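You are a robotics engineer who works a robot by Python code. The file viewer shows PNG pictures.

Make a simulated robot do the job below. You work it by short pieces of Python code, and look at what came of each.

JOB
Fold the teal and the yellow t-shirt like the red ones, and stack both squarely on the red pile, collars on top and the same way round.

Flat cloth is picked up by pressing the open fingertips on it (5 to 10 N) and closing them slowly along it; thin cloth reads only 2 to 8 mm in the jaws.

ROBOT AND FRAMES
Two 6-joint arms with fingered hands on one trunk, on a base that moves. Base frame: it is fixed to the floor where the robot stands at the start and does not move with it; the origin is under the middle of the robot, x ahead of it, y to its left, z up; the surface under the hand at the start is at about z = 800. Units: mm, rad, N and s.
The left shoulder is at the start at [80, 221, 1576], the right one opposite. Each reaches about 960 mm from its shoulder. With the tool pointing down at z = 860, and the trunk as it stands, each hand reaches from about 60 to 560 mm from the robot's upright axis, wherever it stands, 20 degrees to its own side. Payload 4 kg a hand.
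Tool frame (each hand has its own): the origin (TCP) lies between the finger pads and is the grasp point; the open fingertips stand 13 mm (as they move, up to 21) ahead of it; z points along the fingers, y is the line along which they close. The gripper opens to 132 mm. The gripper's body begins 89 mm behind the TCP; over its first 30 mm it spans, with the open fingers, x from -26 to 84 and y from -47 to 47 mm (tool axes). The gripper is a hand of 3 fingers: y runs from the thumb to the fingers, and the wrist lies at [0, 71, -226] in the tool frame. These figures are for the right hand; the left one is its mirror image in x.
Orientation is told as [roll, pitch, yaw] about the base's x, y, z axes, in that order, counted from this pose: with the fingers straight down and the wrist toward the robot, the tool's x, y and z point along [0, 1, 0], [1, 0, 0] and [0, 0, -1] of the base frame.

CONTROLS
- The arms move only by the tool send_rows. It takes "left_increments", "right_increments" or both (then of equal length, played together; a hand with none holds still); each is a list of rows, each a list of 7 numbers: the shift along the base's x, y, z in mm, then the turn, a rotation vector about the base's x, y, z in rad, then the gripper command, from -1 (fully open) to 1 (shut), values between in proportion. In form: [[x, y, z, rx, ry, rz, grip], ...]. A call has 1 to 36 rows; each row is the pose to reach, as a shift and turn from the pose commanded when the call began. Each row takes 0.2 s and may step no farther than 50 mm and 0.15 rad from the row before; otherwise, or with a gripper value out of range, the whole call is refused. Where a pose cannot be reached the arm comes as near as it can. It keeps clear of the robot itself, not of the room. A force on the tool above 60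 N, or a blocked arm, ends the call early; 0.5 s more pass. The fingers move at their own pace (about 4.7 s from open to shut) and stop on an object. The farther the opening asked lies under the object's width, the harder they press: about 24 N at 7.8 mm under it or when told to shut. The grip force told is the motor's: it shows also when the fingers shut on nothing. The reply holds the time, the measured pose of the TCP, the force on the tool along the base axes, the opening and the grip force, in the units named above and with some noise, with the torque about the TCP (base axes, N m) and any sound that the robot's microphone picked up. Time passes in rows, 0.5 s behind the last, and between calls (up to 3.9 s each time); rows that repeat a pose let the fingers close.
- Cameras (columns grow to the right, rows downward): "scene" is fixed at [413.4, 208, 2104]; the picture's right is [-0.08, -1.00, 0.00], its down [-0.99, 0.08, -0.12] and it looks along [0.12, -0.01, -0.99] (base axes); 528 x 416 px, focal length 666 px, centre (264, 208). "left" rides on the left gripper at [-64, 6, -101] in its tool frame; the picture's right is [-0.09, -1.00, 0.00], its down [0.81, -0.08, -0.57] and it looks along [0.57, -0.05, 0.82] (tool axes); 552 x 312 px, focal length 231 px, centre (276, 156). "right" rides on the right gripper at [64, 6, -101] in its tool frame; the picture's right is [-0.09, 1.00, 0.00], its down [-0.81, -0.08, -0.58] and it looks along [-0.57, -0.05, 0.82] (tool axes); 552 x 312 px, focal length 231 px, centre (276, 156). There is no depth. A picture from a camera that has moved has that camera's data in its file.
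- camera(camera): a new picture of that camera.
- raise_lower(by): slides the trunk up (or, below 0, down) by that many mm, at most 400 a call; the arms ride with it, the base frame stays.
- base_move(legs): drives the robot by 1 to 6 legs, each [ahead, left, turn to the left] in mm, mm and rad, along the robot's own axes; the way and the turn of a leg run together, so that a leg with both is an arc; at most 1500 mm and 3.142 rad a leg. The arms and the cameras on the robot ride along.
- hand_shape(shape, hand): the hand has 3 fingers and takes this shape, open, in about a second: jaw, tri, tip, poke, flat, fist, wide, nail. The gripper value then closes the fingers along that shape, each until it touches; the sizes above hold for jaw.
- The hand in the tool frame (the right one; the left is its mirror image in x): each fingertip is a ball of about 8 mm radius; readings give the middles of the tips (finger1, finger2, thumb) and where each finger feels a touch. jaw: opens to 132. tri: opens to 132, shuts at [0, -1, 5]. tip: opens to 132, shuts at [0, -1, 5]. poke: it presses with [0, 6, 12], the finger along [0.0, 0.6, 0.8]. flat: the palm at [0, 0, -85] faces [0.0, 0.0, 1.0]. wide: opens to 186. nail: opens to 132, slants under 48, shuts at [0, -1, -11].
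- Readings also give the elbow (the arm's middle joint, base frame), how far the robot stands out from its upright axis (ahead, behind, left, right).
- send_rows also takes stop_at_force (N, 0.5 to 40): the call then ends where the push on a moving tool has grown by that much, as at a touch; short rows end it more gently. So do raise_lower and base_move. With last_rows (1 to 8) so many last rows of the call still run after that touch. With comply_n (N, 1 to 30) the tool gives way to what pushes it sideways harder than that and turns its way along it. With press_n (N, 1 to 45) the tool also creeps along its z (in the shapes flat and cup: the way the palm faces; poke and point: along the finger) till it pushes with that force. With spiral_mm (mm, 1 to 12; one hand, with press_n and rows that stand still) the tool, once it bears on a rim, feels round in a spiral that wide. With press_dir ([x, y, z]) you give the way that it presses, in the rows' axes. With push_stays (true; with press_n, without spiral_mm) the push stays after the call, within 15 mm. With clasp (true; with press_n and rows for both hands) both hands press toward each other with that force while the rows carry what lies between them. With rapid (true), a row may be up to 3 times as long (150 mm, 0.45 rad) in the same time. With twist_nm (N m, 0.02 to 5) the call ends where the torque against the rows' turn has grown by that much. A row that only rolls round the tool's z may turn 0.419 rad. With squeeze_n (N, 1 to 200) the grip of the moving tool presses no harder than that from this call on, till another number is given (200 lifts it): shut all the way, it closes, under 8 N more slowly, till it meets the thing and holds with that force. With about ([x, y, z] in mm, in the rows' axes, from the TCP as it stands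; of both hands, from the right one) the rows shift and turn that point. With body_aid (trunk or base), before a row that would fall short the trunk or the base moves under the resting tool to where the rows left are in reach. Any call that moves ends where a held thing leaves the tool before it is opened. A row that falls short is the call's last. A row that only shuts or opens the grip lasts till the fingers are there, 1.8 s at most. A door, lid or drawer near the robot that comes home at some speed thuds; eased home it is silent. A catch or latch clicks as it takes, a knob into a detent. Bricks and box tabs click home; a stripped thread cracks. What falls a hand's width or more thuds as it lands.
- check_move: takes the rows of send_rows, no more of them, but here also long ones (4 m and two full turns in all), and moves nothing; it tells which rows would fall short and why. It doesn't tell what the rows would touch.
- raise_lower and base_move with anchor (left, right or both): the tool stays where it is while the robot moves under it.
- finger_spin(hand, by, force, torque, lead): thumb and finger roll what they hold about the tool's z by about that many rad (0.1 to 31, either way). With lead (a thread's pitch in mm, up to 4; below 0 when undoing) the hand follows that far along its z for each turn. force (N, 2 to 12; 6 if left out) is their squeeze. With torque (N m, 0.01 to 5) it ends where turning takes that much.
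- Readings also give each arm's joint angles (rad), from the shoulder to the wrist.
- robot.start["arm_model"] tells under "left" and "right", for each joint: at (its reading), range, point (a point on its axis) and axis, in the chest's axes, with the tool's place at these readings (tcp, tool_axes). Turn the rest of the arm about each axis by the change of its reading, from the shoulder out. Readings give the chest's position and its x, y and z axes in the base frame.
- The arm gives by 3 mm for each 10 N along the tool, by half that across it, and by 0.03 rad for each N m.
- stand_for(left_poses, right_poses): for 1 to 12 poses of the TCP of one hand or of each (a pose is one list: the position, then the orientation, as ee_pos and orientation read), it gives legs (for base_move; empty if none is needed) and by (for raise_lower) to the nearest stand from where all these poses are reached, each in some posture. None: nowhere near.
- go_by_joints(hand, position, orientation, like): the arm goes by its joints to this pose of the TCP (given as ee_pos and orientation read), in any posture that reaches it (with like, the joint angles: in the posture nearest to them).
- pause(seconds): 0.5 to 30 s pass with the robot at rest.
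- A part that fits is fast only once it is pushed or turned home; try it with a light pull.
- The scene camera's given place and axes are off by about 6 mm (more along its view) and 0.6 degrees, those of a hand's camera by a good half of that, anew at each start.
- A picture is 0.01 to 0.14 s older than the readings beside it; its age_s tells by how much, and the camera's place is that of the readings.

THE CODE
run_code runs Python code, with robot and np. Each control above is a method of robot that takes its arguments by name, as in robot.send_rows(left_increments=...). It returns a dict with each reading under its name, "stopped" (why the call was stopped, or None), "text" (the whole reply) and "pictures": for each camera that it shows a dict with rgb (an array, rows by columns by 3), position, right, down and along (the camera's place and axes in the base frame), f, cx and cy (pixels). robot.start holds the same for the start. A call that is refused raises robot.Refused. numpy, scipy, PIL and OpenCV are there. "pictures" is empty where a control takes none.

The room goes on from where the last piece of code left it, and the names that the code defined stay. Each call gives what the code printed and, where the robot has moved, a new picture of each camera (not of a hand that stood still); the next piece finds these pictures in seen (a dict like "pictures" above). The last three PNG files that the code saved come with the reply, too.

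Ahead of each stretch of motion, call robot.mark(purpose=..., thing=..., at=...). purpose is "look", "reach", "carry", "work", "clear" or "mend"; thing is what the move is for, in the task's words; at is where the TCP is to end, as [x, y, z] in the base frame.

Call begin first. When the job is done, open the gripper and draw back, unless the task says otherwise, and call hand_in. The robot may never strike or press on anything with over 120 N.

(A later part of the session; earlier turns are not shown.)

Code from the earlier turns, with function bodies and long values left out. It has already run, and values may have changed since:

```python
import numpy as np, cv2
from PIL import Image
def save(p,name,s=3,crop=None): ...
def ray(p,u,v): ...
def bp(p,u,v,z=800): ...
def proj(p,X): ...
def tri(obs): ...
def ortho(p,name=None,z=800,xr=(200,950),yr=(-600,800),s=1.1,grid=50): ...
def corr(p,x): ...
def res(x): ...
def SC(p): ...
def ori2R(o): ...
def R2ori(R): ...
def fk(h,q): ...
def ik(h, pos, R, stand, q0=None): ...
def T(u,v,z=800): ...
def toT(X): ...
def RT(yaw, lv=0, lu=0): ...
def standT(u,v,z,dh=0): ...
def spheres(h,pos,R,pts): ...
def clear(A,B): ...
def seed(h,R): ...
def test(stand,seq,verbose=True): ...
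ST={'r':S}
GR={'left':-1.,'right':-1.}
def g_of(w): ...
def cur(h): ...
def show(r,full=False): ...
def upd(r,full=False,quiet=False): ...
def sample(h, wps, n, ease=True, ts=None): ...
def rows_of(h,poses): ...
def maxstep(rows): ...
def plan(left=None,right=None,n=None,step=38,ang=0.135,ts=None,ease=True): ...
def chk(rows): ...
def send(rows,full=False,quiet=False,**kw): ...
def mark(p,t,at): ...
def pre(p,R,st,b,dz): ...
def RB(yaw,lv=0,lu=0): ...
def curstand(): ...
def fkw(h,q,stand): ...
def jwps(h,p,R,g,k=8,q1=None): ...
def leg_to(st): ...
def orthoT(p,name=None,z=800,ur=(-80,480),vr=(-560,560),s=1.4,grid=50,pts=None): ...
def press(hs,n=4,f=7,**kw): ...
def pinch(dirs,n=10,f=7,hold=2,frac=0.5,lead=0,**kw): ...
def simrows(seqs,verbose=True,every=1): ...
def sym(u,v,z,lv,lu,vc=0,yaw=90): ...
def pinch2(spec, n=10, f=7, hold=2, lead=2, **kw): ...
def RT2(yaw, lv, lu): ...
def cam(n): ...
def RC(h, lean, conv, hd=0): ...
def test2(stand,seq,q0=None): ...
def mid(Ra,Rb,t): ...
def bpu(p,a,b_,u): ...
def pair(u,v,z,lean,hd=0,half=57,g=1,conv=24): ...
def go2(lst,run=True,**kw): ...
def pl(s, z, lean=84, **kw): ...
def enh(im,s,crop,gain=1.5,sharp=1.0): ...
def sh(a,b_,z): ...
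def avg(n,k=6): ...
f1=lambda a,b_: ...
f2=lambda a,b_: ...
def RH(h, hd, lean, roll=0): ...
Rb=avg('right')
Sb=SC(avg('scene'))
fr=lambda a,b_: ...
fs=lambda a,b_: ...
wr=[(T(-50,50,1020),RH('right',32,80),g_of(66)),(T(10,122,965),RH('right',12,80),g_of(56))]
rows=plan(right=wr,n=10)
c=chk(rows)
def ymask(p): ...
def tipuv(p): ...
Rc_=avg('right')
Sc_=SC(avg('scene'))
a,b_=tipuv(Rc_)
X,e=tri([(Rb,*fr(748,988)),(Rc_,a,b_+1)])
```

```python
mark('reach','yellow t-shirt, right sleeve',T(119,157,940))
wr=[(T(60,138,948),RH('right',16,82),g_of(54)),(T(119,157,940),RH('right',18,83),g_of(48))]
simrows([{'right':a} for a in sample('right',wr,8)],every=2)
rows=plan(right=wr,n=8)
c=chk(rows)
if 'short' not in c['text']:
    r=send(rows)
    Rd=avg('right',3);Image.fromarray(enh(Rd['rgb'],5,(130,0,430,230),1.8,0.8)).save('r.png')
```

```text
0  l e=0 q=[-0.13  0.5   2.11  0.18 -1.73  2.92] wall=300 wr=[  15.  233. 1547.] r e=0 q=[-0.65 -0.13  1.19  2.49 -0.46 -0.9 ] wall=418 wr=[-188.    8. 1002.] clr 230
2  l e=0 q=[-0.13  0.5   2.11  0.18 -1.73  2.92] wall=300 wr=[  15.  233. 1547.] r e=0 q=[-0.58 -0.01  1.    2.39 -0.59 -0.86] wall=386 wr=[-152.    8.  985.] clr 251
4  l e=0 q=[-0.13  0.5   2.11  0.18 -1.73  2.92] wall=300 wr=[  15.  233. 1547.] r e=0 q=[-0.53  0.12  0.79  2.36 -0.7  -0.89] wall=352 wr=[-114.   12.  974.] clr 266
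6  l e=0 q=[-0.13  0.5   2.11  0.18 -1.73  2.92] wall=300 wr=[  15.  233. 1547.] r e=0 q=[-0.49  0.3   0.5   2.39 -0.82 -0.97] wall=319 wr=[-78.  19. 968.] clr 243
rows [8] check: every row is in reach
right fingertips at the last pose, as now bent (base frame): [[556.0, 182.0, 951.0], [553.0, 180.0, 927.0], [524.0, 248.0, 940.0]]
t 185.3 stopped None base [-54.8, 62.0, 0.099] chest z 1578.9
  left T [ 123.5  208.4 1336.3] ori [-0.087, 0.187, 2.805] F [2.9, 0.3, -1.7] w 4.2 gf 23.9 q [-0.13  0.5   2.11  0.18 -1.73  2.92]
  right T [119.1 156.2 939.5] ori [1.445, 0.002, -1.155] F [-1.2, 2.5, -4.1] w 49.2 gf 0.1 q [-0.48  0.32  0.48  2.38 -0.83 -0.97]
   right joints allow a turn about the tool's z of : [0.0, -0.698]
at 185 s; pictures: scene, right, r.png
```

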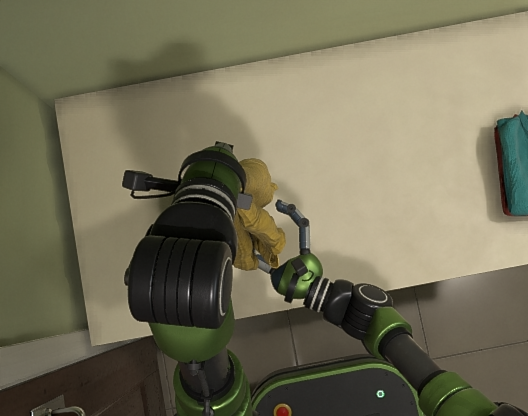

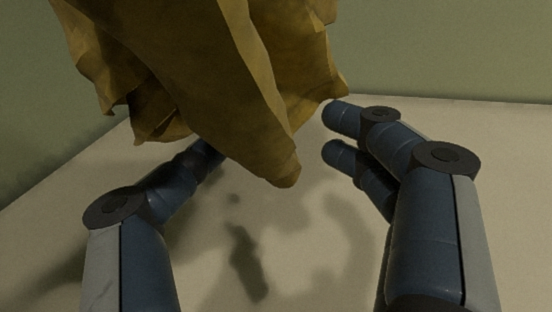

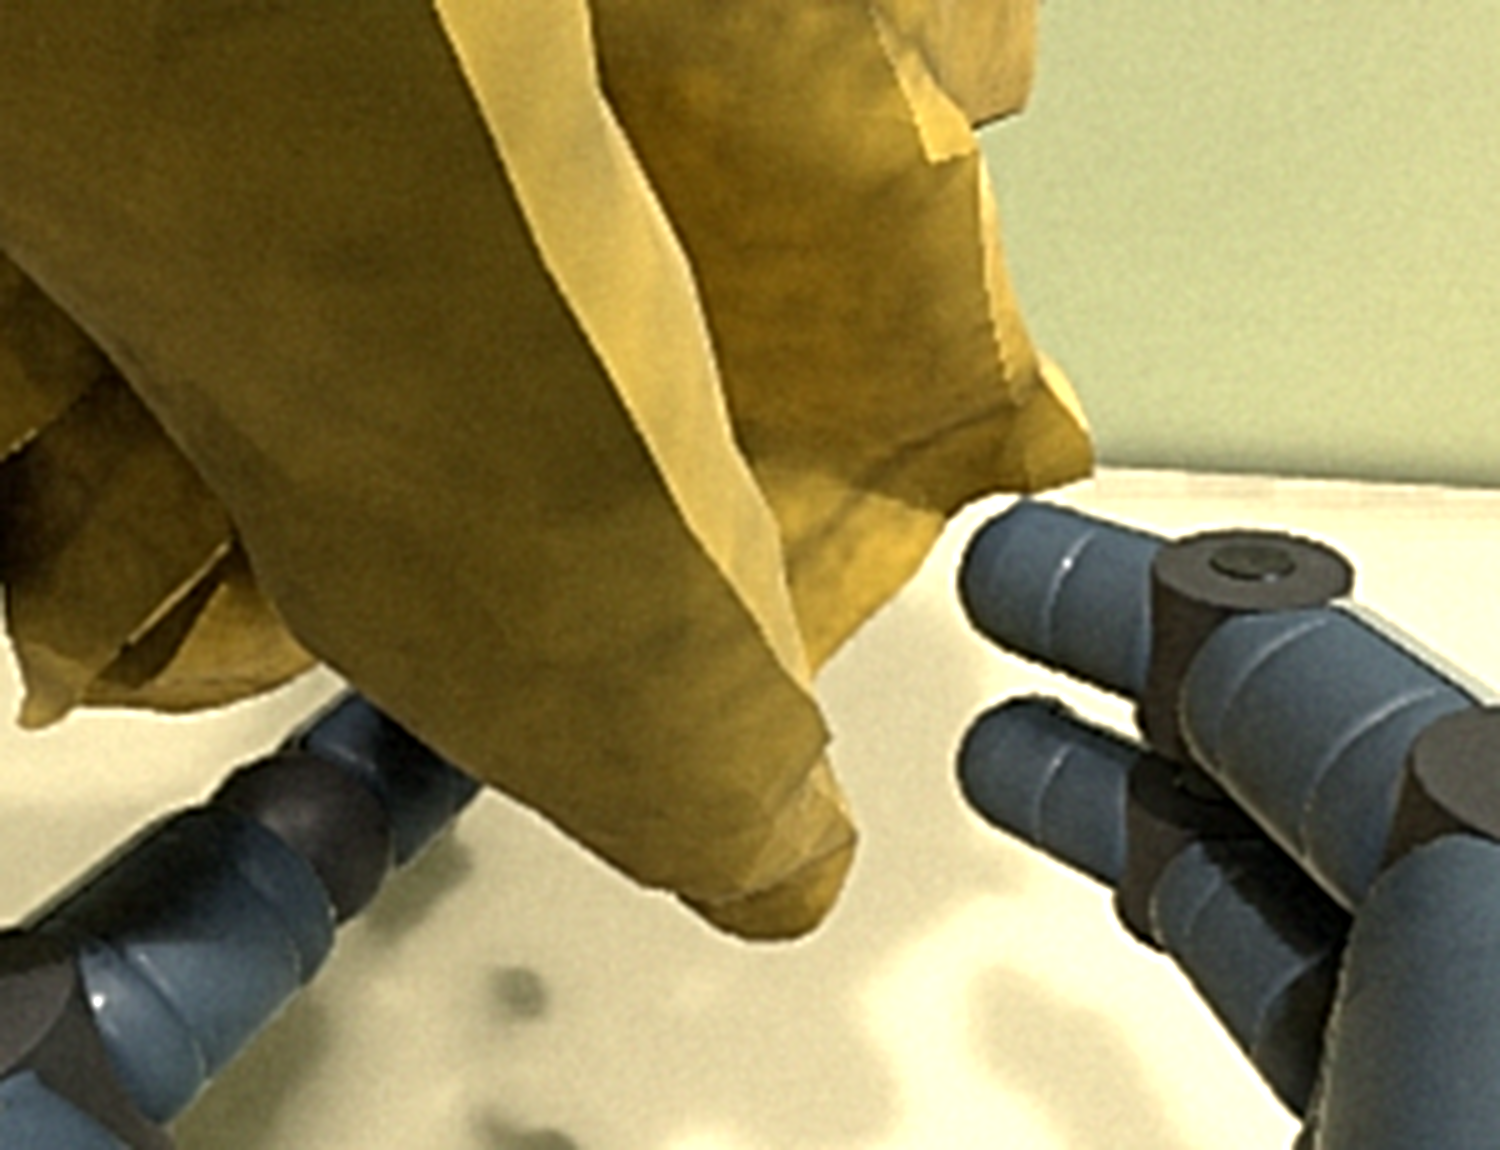

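```python
mark('work','yellow t-shirt, grip right sleeve',T(119,157,940))
g=GR['right']
r=send({'right':[[0,0,0,0,0,0,float(min(1,g+(1-g)*i/9))] for i in range(1,12)]},squeeze_n=200)
Rl=cur('left')[1]
wl=[(T(120,225,1290),RT2(158,0,-12),1),(T(110,240,1210),RT2(160,5,-12),1),(T(100,245,1170),RT2(160,10,-12),1)]
wr=[(T(105,70,990),mid(cur('right')[1],RT2(-5,-10,-45),0.3),1),(T(100,-60,1090),mid(cur('right')[1],RT2(-5,-10,-45),0.7),1),(T(100,-135,1170),RT2(-5,-10,-45),1)]
ts=np.array([1,2.2,3.])
seq=[{'left':a,'right':b_} for a,b_ in zip(sample('left',wl,20,True,ts),sample('right',wr,20,True,ts))]
simrows(seq,every=2)
print([int(np.linalg.norm(s['left'][0]-s['right'][0])) for s in seq])
rows=plan(left=wl,right=wr,ts=ts,step=25)
c=chk(rows)
```

```text
t 188.5 stopped None base [-54.8, 62.0, 0.099] chest z 1578.8
  left T [ 123.9  208.5 1336.1] ori [-0.087, 0.187, 2.805] F [2.4, 0.3, -1.8] w 4.2 gf 23.9 q [-0.13  0.5   2.11  0.18 -1.73  2.92]
  right T [119.3 156.3 939.4] ori [1.445, 0.0, -1.155] F [-1.0, 2.6, -4.0] w 7.5 gf 24.1 q [-0.48  0.32  0.48  2.38 -0.82 -0.97]
   left_mean force : [2.5, 0.18, -1.68]
   right_mean force : [-1.2, 2.57, -4.11]
   right joints allow a turn about the tool's z of : [0.0, -0.698]
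0  l e=0 q=[-0.11  0.49  2.11  0.18 -1.73  2.91] wall=300 wr=[  15.  239. 1543.] r e=0 q=[-0.48  0.32  0.48  2.37 -0.82 -0.96] wall=313 wr=[-72.  18. 970.] clr 243
2  l e=0 q=[-0.11  0.48  2.11  0.18 -1.71  2.91] wall=301 wr=[  14.  241. 1535.] r e=0 q=[-0.44  0.19  0.76  2.1  -0.71 -0.72] wall=316 wr=[-71.   1. 990.] clr 265
4  l e=0 q=[-0.1   0.44  2.11  0.18 -1.67  2.91] wall=302 wr=[  12.  246. 1520.] r e=0 q=[-0.35  0.06  1.07  1.61 -0.7  -0.32] wall=322 wr=[ -67.  -32. 1030.] clr 271
6  l e=0 q=[-0.09  0.39  2.11  0.17 -1.62  2.91] wall=304 wr=[   9.  251. 1500.] r e=0 q=[-0.26 -0.01  1.31  1.21 -0.83 -0.02] wall=326 wr=[ -62.  -65. 1076.] clr 250
8  l e=0 q=[-0.06  0.34  2.11  0.2  -1.56  2.91] wall=307 wr=[   7.  261. 1477.] r e=0 q=[-0.16 -0.05  1.51  0.94 -1.05  0.14] wall=329 wr=[ -54.  -97. 1128.] clr 236
10  l e=0 q=[-0.04  0.28  2.09  0.24 -1.49  2.9 ] wall=310 wr=[   4.  271. 1450.] r e=0 q=[-0.07 -0.06  1.68  0.75 -1.3   0.2 ] wall=331 wr=[ -44. -128. 1184.] clr 234
12  l e=0 q=[-0.01  0.22  2.07  0.27 -1.42  2.89] wall=313 wr=[   0.  281. 1423.] r e=0 q=[-0.   -0.03  1.81  0.61 -1.54  0.2 ] wall=332 wr=[ -33. -154. 1240.] clr 244
14  l e=0 q=[ 0.01  0.18  2.06  0.32 -1.36  2.87] wall=317 wr=[  -4.  291. 1400.] r e=0 q=[ 0.04  0.03  1.91  0.47 -1.78  0.16] wall=332 wr=[ -22. -170. 1296.] clr 259
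16  l e=0 q=[ 0.04  0.14  2.04  0.38 -1.31  2.84] wall=321 wr=[  -8.  302. 1380.] r e=0 q=[ 0.06  0.1   1.99  0.32 -1.99  0.07] wall=332 wr=[ -12. -178. 1347.] clr 279
18  l e=0 q=[ 0.05  0.13  2.03  0.41 -1.29  2.83] wall=324 wr=[ -10.  307. 1371.] r e=12 q=[ 0.06  0.11  2.03  0.23 -2.01  0.  ] wall=332 wr=[ -17. -179. 1362.] clr 292
[398, 394, 387, 376, 364, 352, 341, 331, 322, 315, 312, 313, 317, 325, 335, 348, 361, 371, 377, 379]
rows [22, 22] check: right hand would fall short: row 20, 21, 22 (row 20: joint 5 at its end (1 is at the shoulder); short by 14.0 mm and 0.052 rad; no clear posture reaches the last pose from here; it does with the base -100.0 mm ahead and 0.0 to the left; it does with the tool turned by [0.157, -0.175, 0.087] rad about the base axes; with body_aid the robot looks for a place from which the rows are in reach)
left fingertips at the last pose, as now bent (base frame): [[506.0, 310.0, 1165.0], [501.0, 287.0, 1167.0], [511.0, 297.0, 1171.0]]
right fingertips at the last pose, as now bent (base frame): [[552.0, -67.0, 1176.0], [555.0, -90.0, 1171.0], [544.0, -79.0, 1168.0]]
at 189 s; pictures: scene, right
```

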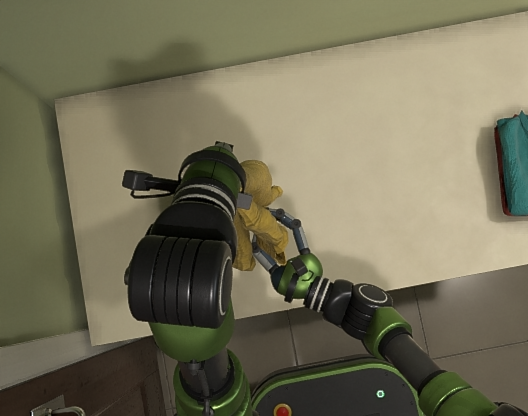

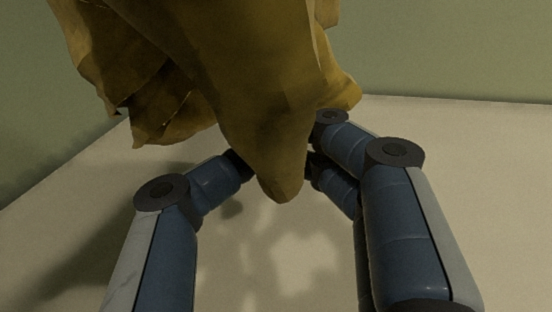

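```python
mark('carry','yellow t-shirt, spread it between the hands',T(80,-135,1160))
Rf=RT2(-5,-12,-58)
wl=[(T(118,225,1290),RT2(158,0,-12),1),(T(98,243,1205),RT2(160,5,-12),1),(T(80,250,1160),RT2(162,10,-12),1)]
wr=[(T(105,70,985),mid(cur('right')[1],Rf,0.3),1),(T(92,-65,1080),mid(cur('right')[1],Rf,0.7),1),(T(80,-135,1160),Rf,1)]
rows=plan(left=wl,right=wr,ts=ts,step=22)
c=chk(rows)
if 'short' not in c['text']: r=send(rows)
```

```text
rows [25, 25] check: every row is in reach
left fingertips at the last pose, as now bent (base frame): [[485.0, 313.0, 1155.0], [481.0, 290.0, 1157.0], [490.0, 300.0, 1161.0]]
right fingertips at the last pose, as now bent (base frame): [[531.0, -69.0, 1168.0], [536.0, -92.0, 1163.0], [524.0, -81.0, 1157.0]]
t 194.2 stopped None base [-54.8, 62.0, 0.099] chest z 1578.9
  left T [  80.   248.9 1160.3] ori [0.101, 0.25, 2.927] F [2.6, -0.2, -1.2] w 4.2 gf 24.4 q [ 0.05  0.07  2.07  0.39 -1.27  2.86]
  right T [  79.9 -134.9 1160.7] ori [0.349, -0.986, -0.056] F [-0.1, 3.1, -2.5] w 7.2 gf 23.8 q [ 0.12 -0.05  2.13  0.26 -1.81 -0.12]
   left joints allow a turn about the tool's z of : [1.396, 0.0]
   right joints allow a turn about the tool's z of : [3.142, -2.793]
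at 194 s; pictures: scene, right, left
```

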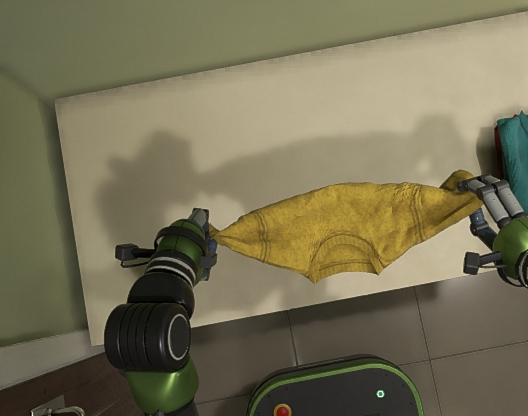

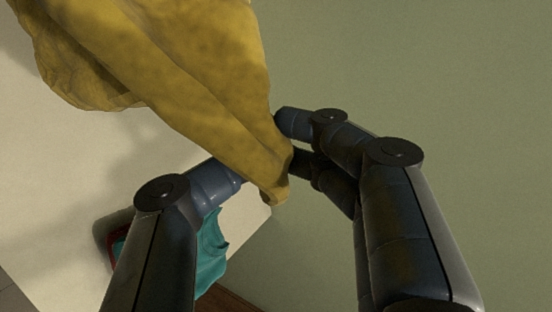

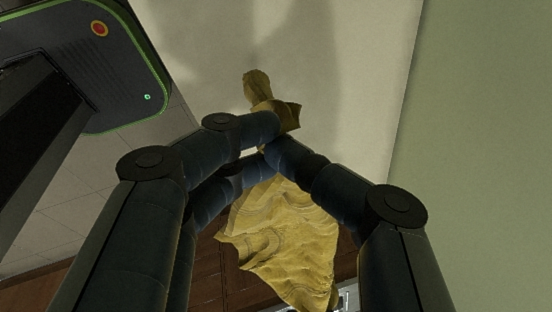

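```python
Sa=SC(avg('scene',4));La=avg('left',4);Ra=avg('right',4)
Image.fromarray(enh(Sa['rgb'],5,(180,150,510,300),1.3,0.7)).save('s.png')
Image.fromarray(enh(La['rgb'],4,(190,50,380,312),1.7,0.6)).save('l.png')
Image.fromarray(enh(Ra['rgb'],4,(0,0,330,230),1.7,0.6)).save('r.png')
```

```text
at 195 s; pictures: s.png, l.png, r.png
```

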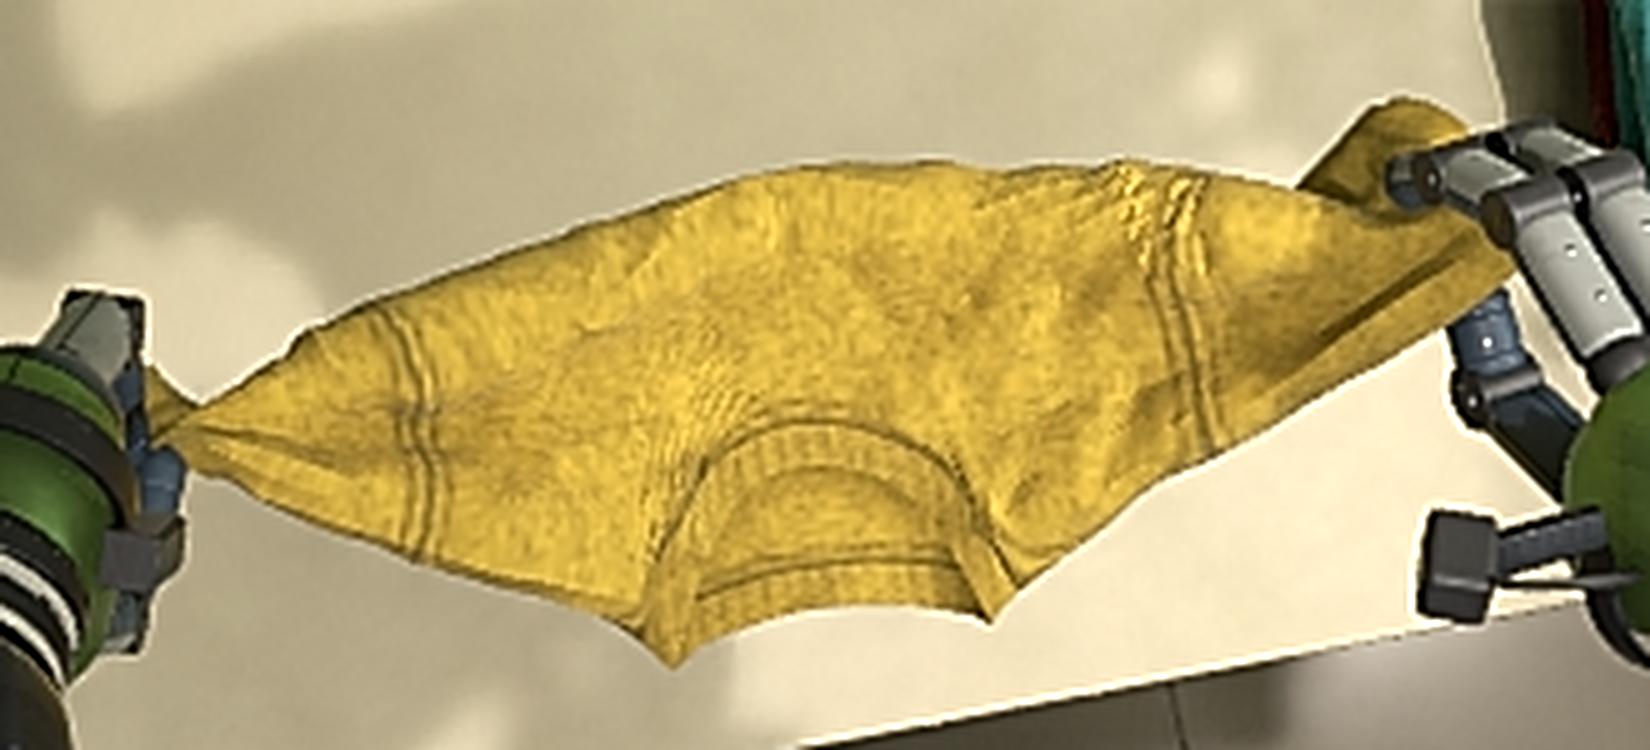

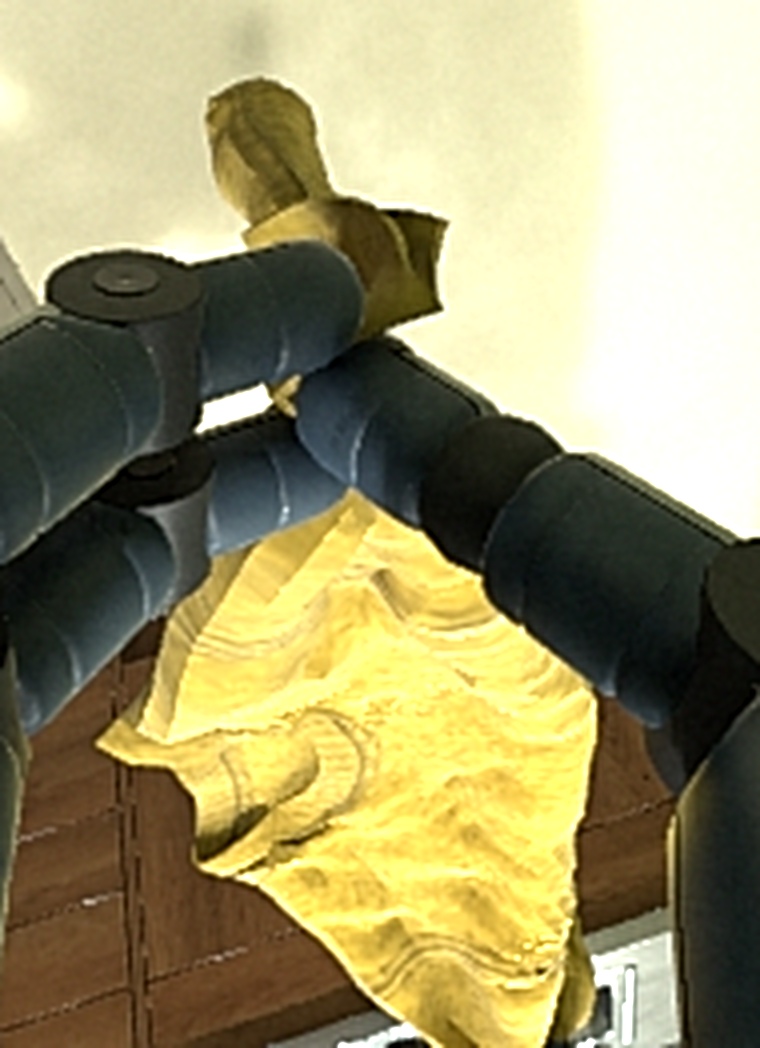

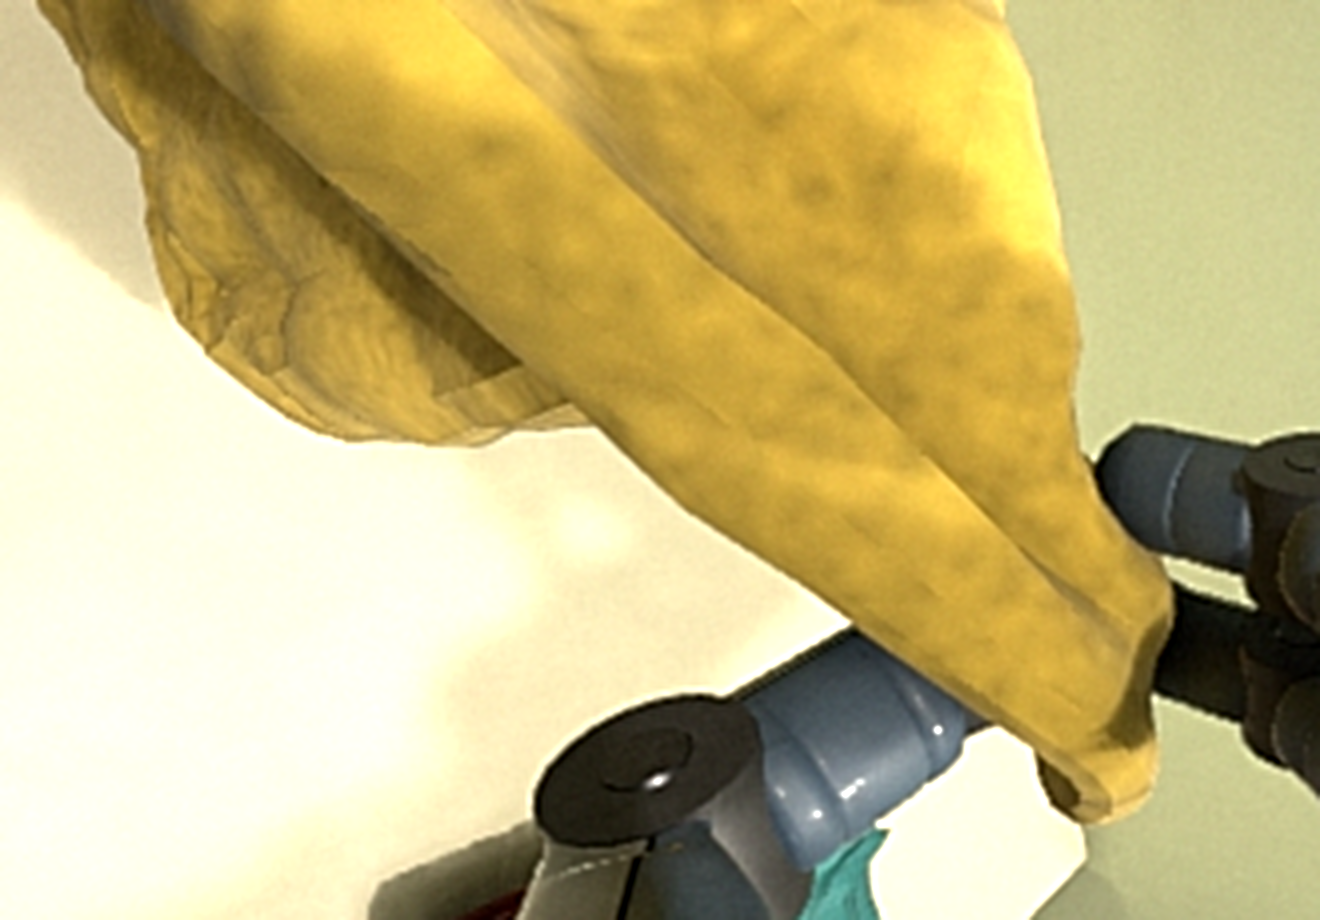

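```python
VC=50
def lay(u,z,half,lL,lR,vc=VC,oL=10,oR=-12): return (T(u,vc+half,z),RT2(162,oL,lL),1),(T(u,vc-half,z),RT2(-5,oR,lR),1)
lst=[lay(-20,1150,196,-10,-64,55),lay(-105,1110,199,-8,-68,53),lay(-115,1000,201,-4,-58),lay(-100,900,201,0,-48)]
seq=[{'left':a,'right':b_} for a,b_ in zip(sample('left',[a for a,_ in lst],22),sample('right',[a for _,a in lst],22))]
simrows(seq,every=2)
go2(lst,run=False,step=26)
for su,z in[(-365,1380),(-330,1400),(-300,1450)]:
    st=standT(su,VC,z);print(su,z)
    q0={'left':np.array(ST['r']['left_joint angles']),'right':np.array(ST['r']['right_joint angles'])}
    test2(st,[dict(zip(('left','right'),lay(*a))) for a in[(100,870,201,8,-35),(200,855,201,15,-25),(305,830,201,20,-12)]],q0)
```

```text
0  l e=0 q=[ 0.06  0.06  2.08  0.4  -1.27  2.85] wall=347 wr=[ -33.  310. 1360.] r e=0 q=[ 0.1  -0.06  2.13  0.26 -1.8  -0.12] wall=355 wr=[ -72. -189. 1336.] clr 305
2  l e=0 q=[ 0.07  0.01  2.14  0.4  -1.28  2.85] wall=368 wr=[ -53.  310. 1360.] r e=0 q=[ 0.12 -0.13  2.19  0.26 -1.77 -0.14] wall=376 wr=[ -97. -190. 1332.] clr 307
4  l e=0 q=[ 0.08 -0.1   2.24  0.41 -1.3   2.85] wall=408 wr=[ -92.  311. 1358.] r e=0 q=[ 0.15 -0.27  2.29  0.27 -1.69 -0.19] wall=417 wr=[-145. -192. 1321.] clr 311
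6  l e=0 q=[ 0.09 -0.22  2.34  0.42 -1.29  2.83] wall=452 wr=[-134.  312. 1352.] r e=0 q=[ 0.2  -0.44  2.36  0.29 -1.56 -0.26] wall=462 wr=[-198. -194. 1306.] clr 315
8  l e=0 q=[ 0.11 -0.38  2.41  0.44 -1.24  2.78] wall=502 wr=[-181.  313. 1336.] r e=0 q=[ 0.28 -0.62  2.39  0.33 -1.41 -0.4 ] wall=513 wr=[-254. -197. 1283.] clr 287
10  l e=0 q=[ 0.12 -0.46  2.39  0.46 -1.17  2.73] wall=526 wr=[-202.  313. 1312.] r e=0 q=[ 0.36 -0.7   2.34  0.38 -1.3  -0.53] wall=538 wr=[-281. -199. 1254.] clr 258
12  l e=0 q=[ 0.12 -0.49  2.29  0.48 -1.08  2.68] wall=529 wr=[-202.  312. 1271.] r e=0 q=[ 0.37 -0.68  2.24  0.35 -1.3  -0.53] wall=544 wr=[-276. -202. 1223.] clr 256
14  l e=0 q=[ 0.12 -0.48  2.14  0.51 -0.98  2.62] wall=528 wr=[-199.  312. 1223.] r e=0 q=[ 0.35 -0.63  2.11  0.32 -1.27 -0.53] wall=547 wr=[-266. -204. 1184.] clr 262
16  l e=0 q=[ 0.11 -0.45  1.99  0.53 -0.9   2.58] wall=523 wr=[-190.  312. 1179.] r e=0 q=[ 0.32 -0.57  1.97  0.29 -1.27 -0.49] wall=545 wr=[-250. -204. 1149.] clr 275
18  l e=0 q=[ 0.11 -0.4   1.85  0.55 -0.84  2.54] wall=512 wr=[-176.  312. 1141.] r e=0 q=[ 0.28 -0.49  1.84  0.26 -1.26 -0.45] wall=538 wr=[-230. -204. 1118.] clr 291
20  l e=0 q=[ 0.1  -0.36  1.76  0.56 -0.81  2.52] wall=506 wr=[-168.  312. 1121.] r e=0 q=[ 0.27 -0.45  1.76  0.25 -1.26 -0.43] wall=533 wr=[-218. -204. 1101.] clr 299
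right hand would fall short: row 10, 11, 12, 13, 14, 15, 16, 17, 18, 19, 20, 21, 22, 23, 24 (row 10: the arm would meet the robot's body; short by 14.0 mm and 0.017 rad; another posture of the arm reaches the last pose; with body_aid the robot looks for a place from which the rows are in reach)
left fingertips at the last pose, as now bent (base frame): [[304.0, 297.0, 894.0], [301.0, 273.0, 898.0], [311.0, 283.0, 900.0]]
right fingertips at the last pose, as now bent (base frame): [[354.0, -104.0, 905.0], [358.0, -127.0, 900.0], [346.0, -116.0, 897.0]]
-365 1380
0  l e=0 q=[ 0.12 -0.06  2.    0.4  -1.44  2.85] wr=[  64.  312. 1096.] r e=6 q=[ 0.1  -0.17  2.08  0.23 -2.01 -0.07] wr=[  25. -203. 1085.] clr 321
1  l e=0 q=[ 0.09  0.27  1.57  0.37 -1.44  2.88] wr=[ 192.  312. 1083.] r e=25 q=[ 0.07  0.15  1.68  0.23 -2.01 -0.02] wr=[ 150. -202. 1067.] clr 321
2  l e=0 q=[ 0.07  0.66  0.87  0.38 -1.23  2.81] wr=[ 317.  312. 1058.] r e=0 q=[ 0.05  0.71  0.78  0.21 -2.   -0.03] wr=[ 328. -204. 1059.] clr 319
-330 1400
0  l e=0 q=[ 0.13 -0.16  2.05  0.41 -1.39  2.81] wr=[  64.  312. 1096.] r e=0 q=[ 0.12 -0.25  2.11  0.22 -1.98 -0.1 ] wr=[  32. -204. 1090.] clr 321
1  l e=0 q=[ 0.09  0.17  1.64  0.38 -1.42  2.86] wr=[ 192.  312. 1083.] r e=19 q=[ 0.08  0.06  1.74  0.23 -2.01 -0.03] wr=[ 154. -202. 1071.] clr 321
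2  l e=0 q=[ 0.07  0.54  1.02  0.38 -1.26  2.82] wr=[ 317.  312. 1058.] r e=9 q=[ 0.06  0.59  0.92  0.21 -2.01 -0.03] wr=[ 331. -204. 1053.] clr 319
-300 1450
0  l e=0 q=[ 0.15 -0.26  1.99  0.43 -1.25  2.73] wr=[  64.  312. 1096.] r e=0 q=[ 0.13 -0.35  2.04  0.21 -1.82 -0.15] wr=[  32. -204. 1090.] clr 321
1  l e=0 q=[ 0.1   0.08  1.61  0.39 -1.3   2.81] wr=[ 192.  312. 1083.] r e=0 q=[ 0.08  0.02  1.68  0.21 -1.99 -0.07] wr=[ 171. -204. 1084.] clr 321
2  l e=0 q=[ 0.08  0.46  1.    0.39 -1.17  2.77] wr=[ 317.  312. 1058.] r e=0 q=[ 0.06  0.5   0.94  0.2  -1.95 -0.05] wr=[ 328. -204. 1059.] clr 319
at 195 s; pictures: scene
```

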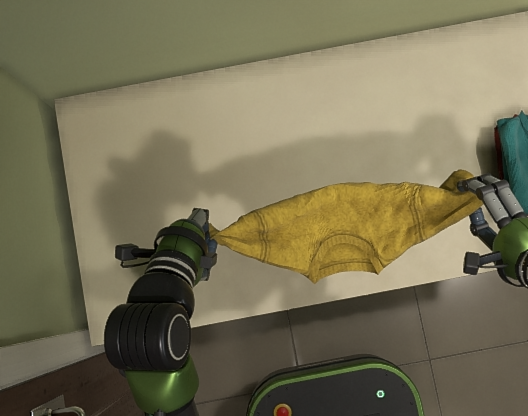

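```python
mark('carry','yellow t-shirt, lower it in front of the table edge',T(-110,251,870))
r=upd(robot.base_move(legs=[leg_to(standT(-675,VC,0))]))
r=upd(robot.raise_lower(by=-130))
print(toT(np.r_[curstand()[:2],0]))
u0=toT(cur('left')[0])[0]
lst=[lay(u0,960,198,0,-42),lay(u0+8,872,201,12,-24)]
r=go2(lst,step=20)
```

```text
t 197.3 stopped None base [-244.9, 24.2, 0.113] chest z 1578.8
  left T [-110.9  235.2 1159.5] ori [0.101, 0.253, 2.939] F [2.4, -0.2, -1.3] w 4.2 gf 23.9 q [ 0.05  0.07  2.07  0.39 -1.26  2.85]
  right T [-106.2 -149.2 1160. ] ori [0.346, -0.981, -0.042] F [-0.9, 2.8, -3.3] w 7.2 gf 23.6 q [ 0.11 -0.04  2.13  0.26 -1.81 -0.12]
t 199.6 stopped None base [-244.8, 24.2, 0.113] chest z 1448.9
  left T [-112.   235.  1030.7] ori [0.1, 0.253, 2.939] F [2.6, -0.4, -0.9] w 4.2 gf 24.1 q [ 0.05  0.07  2.08  0.39 -1.26  2.86]
  right T [-107.3 -148.9 1031.7] ori [0.347, -0.983, -0.042] F [-0.4, 2.8, -3.1] w 7.2 gf 23.9 q [ 0.11 -0.04  2.13  0.26 -1.81 -0.12]
[-676.455   51.189    0.   ]
t 202.4 stopped None base [-244.8, 24.2, 0.113] chest z 1448.8
  left T [-104.5  251.1  871.3] ori [0.232, -0.143, 2.932] F [1.3, -0.6, -0.3] w 4.2 gf 24.1 q [ 0.08  0.24  1.46  0.4  -1.25  2.8 ]
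  right T [-103.9 -151.   871.1] ori [0.244, -0.4, 0.016] F [-1.0, 1.8, -1.2] w 6.6 gf 24.0 q [ 0.08  0.22  1.5   0.21 -2.01 -0.05]
   left joints allow a turn about the tool's z of : [1.571, -0.175]
   right joints allow a turn about the tool's z of : [3.142, -2.967]
at 202 s; pictures: scene, right, left
```

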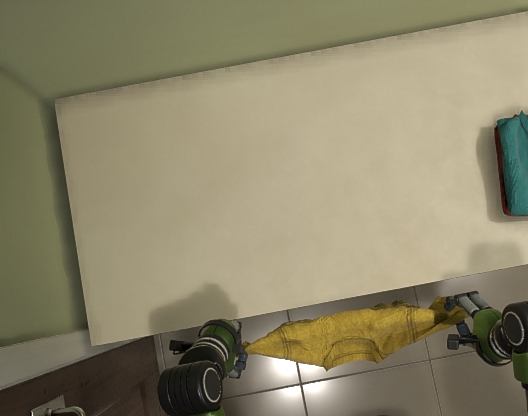

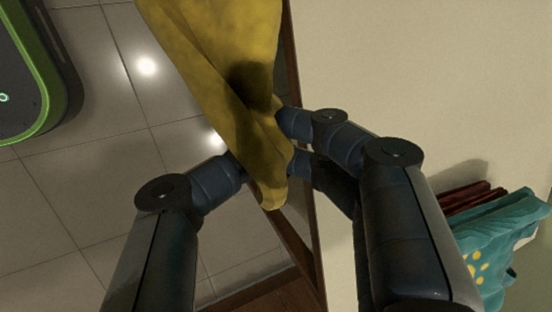

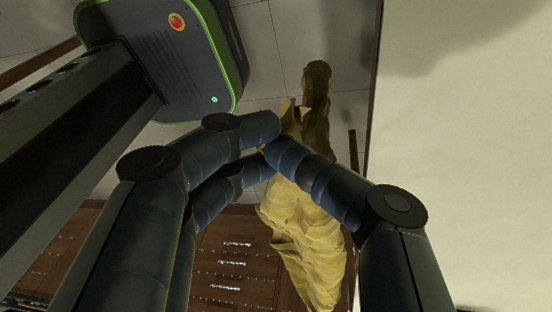

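```python
mark('carry','yellow t-shirt, draw it flat onto the table',T(265,251,870))
r=upd(robot.base_move(legs=[leg_to(standT(-305,VC,0))]))
p=cam('scene');orthoT(SC(p),'s.png',ur=(-100,460),vr=(-260,360),s=2.2,z=808);None
```

```text
t 205.5 stopped None base [121.9, 60.6, 0.114] chest z 1448.9
  left T [260.5 248.  872.7] ori [0.232, -0.14, 2.929] F [1.5, -0.2, -0.7] w 4.2 gf 24.1 q [ 0.08  0.24  1.46  0.4  -1.25  2.8 ]
  right T [ 259.4 -154.3  872.2] ori [0.244, -0.401, 0.012] F [-0.2, 2.1, -1.8] w 6.6 gf 24.3 q [ 0.08  0.22  1.5   0.21 -2.01 -0.05]
at 206 s; pictures: scene, right, left, s.png
```

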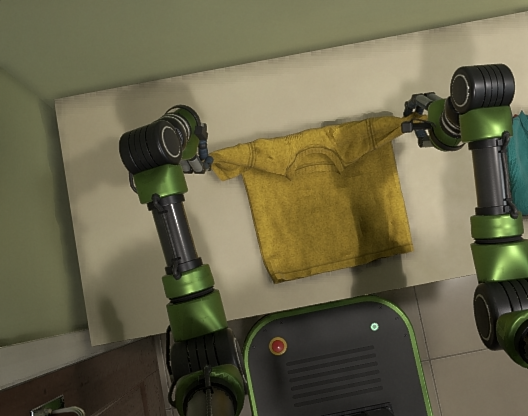

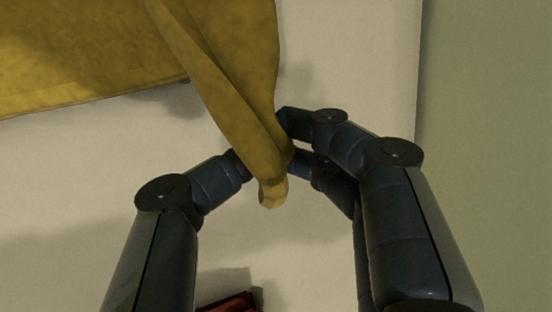

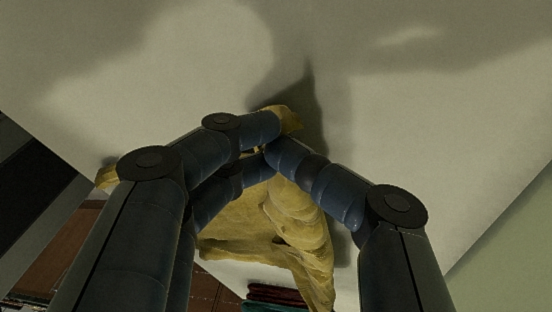

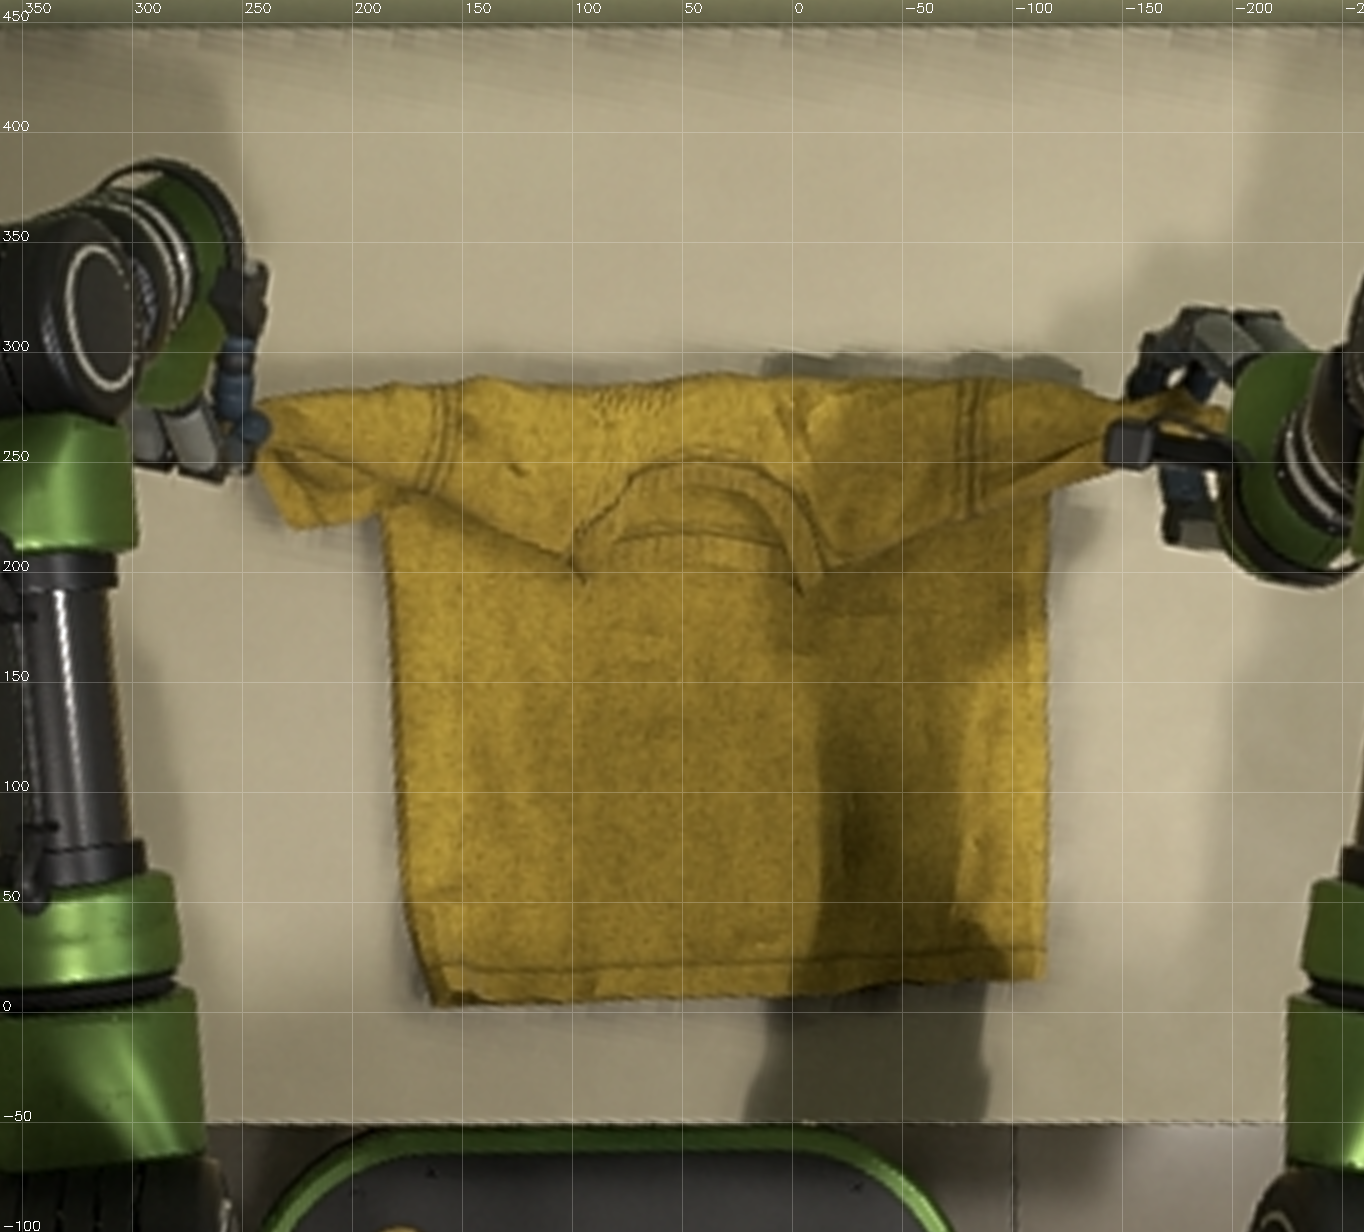

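```python
mark('carry','yellow t-shirt, set the sleeves down',T(312,246,826))
lst=[lay(290,855,201,22,-17,46),lay(312,826,201,35,-8,45,oL=8,oR=-8)]
simrows([dict(zip(('left','right'),x)) for x in lst])
r=go2(lst,n=8)
p=cam('scene');orthoT(SC(p),'s.png',ur=(-100,460),vr=(-260,360),s=2.2,z=808);None
```

```text
0  l e=0 q=[ 0.06  0.45  1.09  0.37 -1.27  2.83] wall=74 wr=[ 309.  308. 1083.] r e=1 q=[ 0.08  0.38  1.2   0.21 -2.01 -0.05] wall=115 wr=[ 293. -208. 1084.] clr 321
1  l e=9 q=[ 0.04  0.88  0.21  0.36 -1.02  2.75] wall=29 wr=[ 371.  298. 1051.] r e=0 q=[ 0.05  0.62  0.72  0.15 -1.92 -0.  ] wall=57 wr=[ 351. -193. 1056.] clr 311
left hand would fall short: row 7, 8 (row 7: the arm is stretched; short by 5.0 mm and 0.035 rad; the last pose is in reach with the trunk moved by -150.0 mm; with body_aid the robot looks for a place from which the rows are in reach)
left fingertips at the last pose, as now bent (base frame): [[714.0, 334.0, 822.0], [714.0, 311.0, 828.0], [723.0, 321.0, 823.0]]
right fingertips at the last pose, as now bent (base frame): [[768.0, -66.0, 825.0], [769.0, -89.0, 821.0], [758.0, -78.0, 824.0]]
at 206 s; pictures: scene, s.png
```

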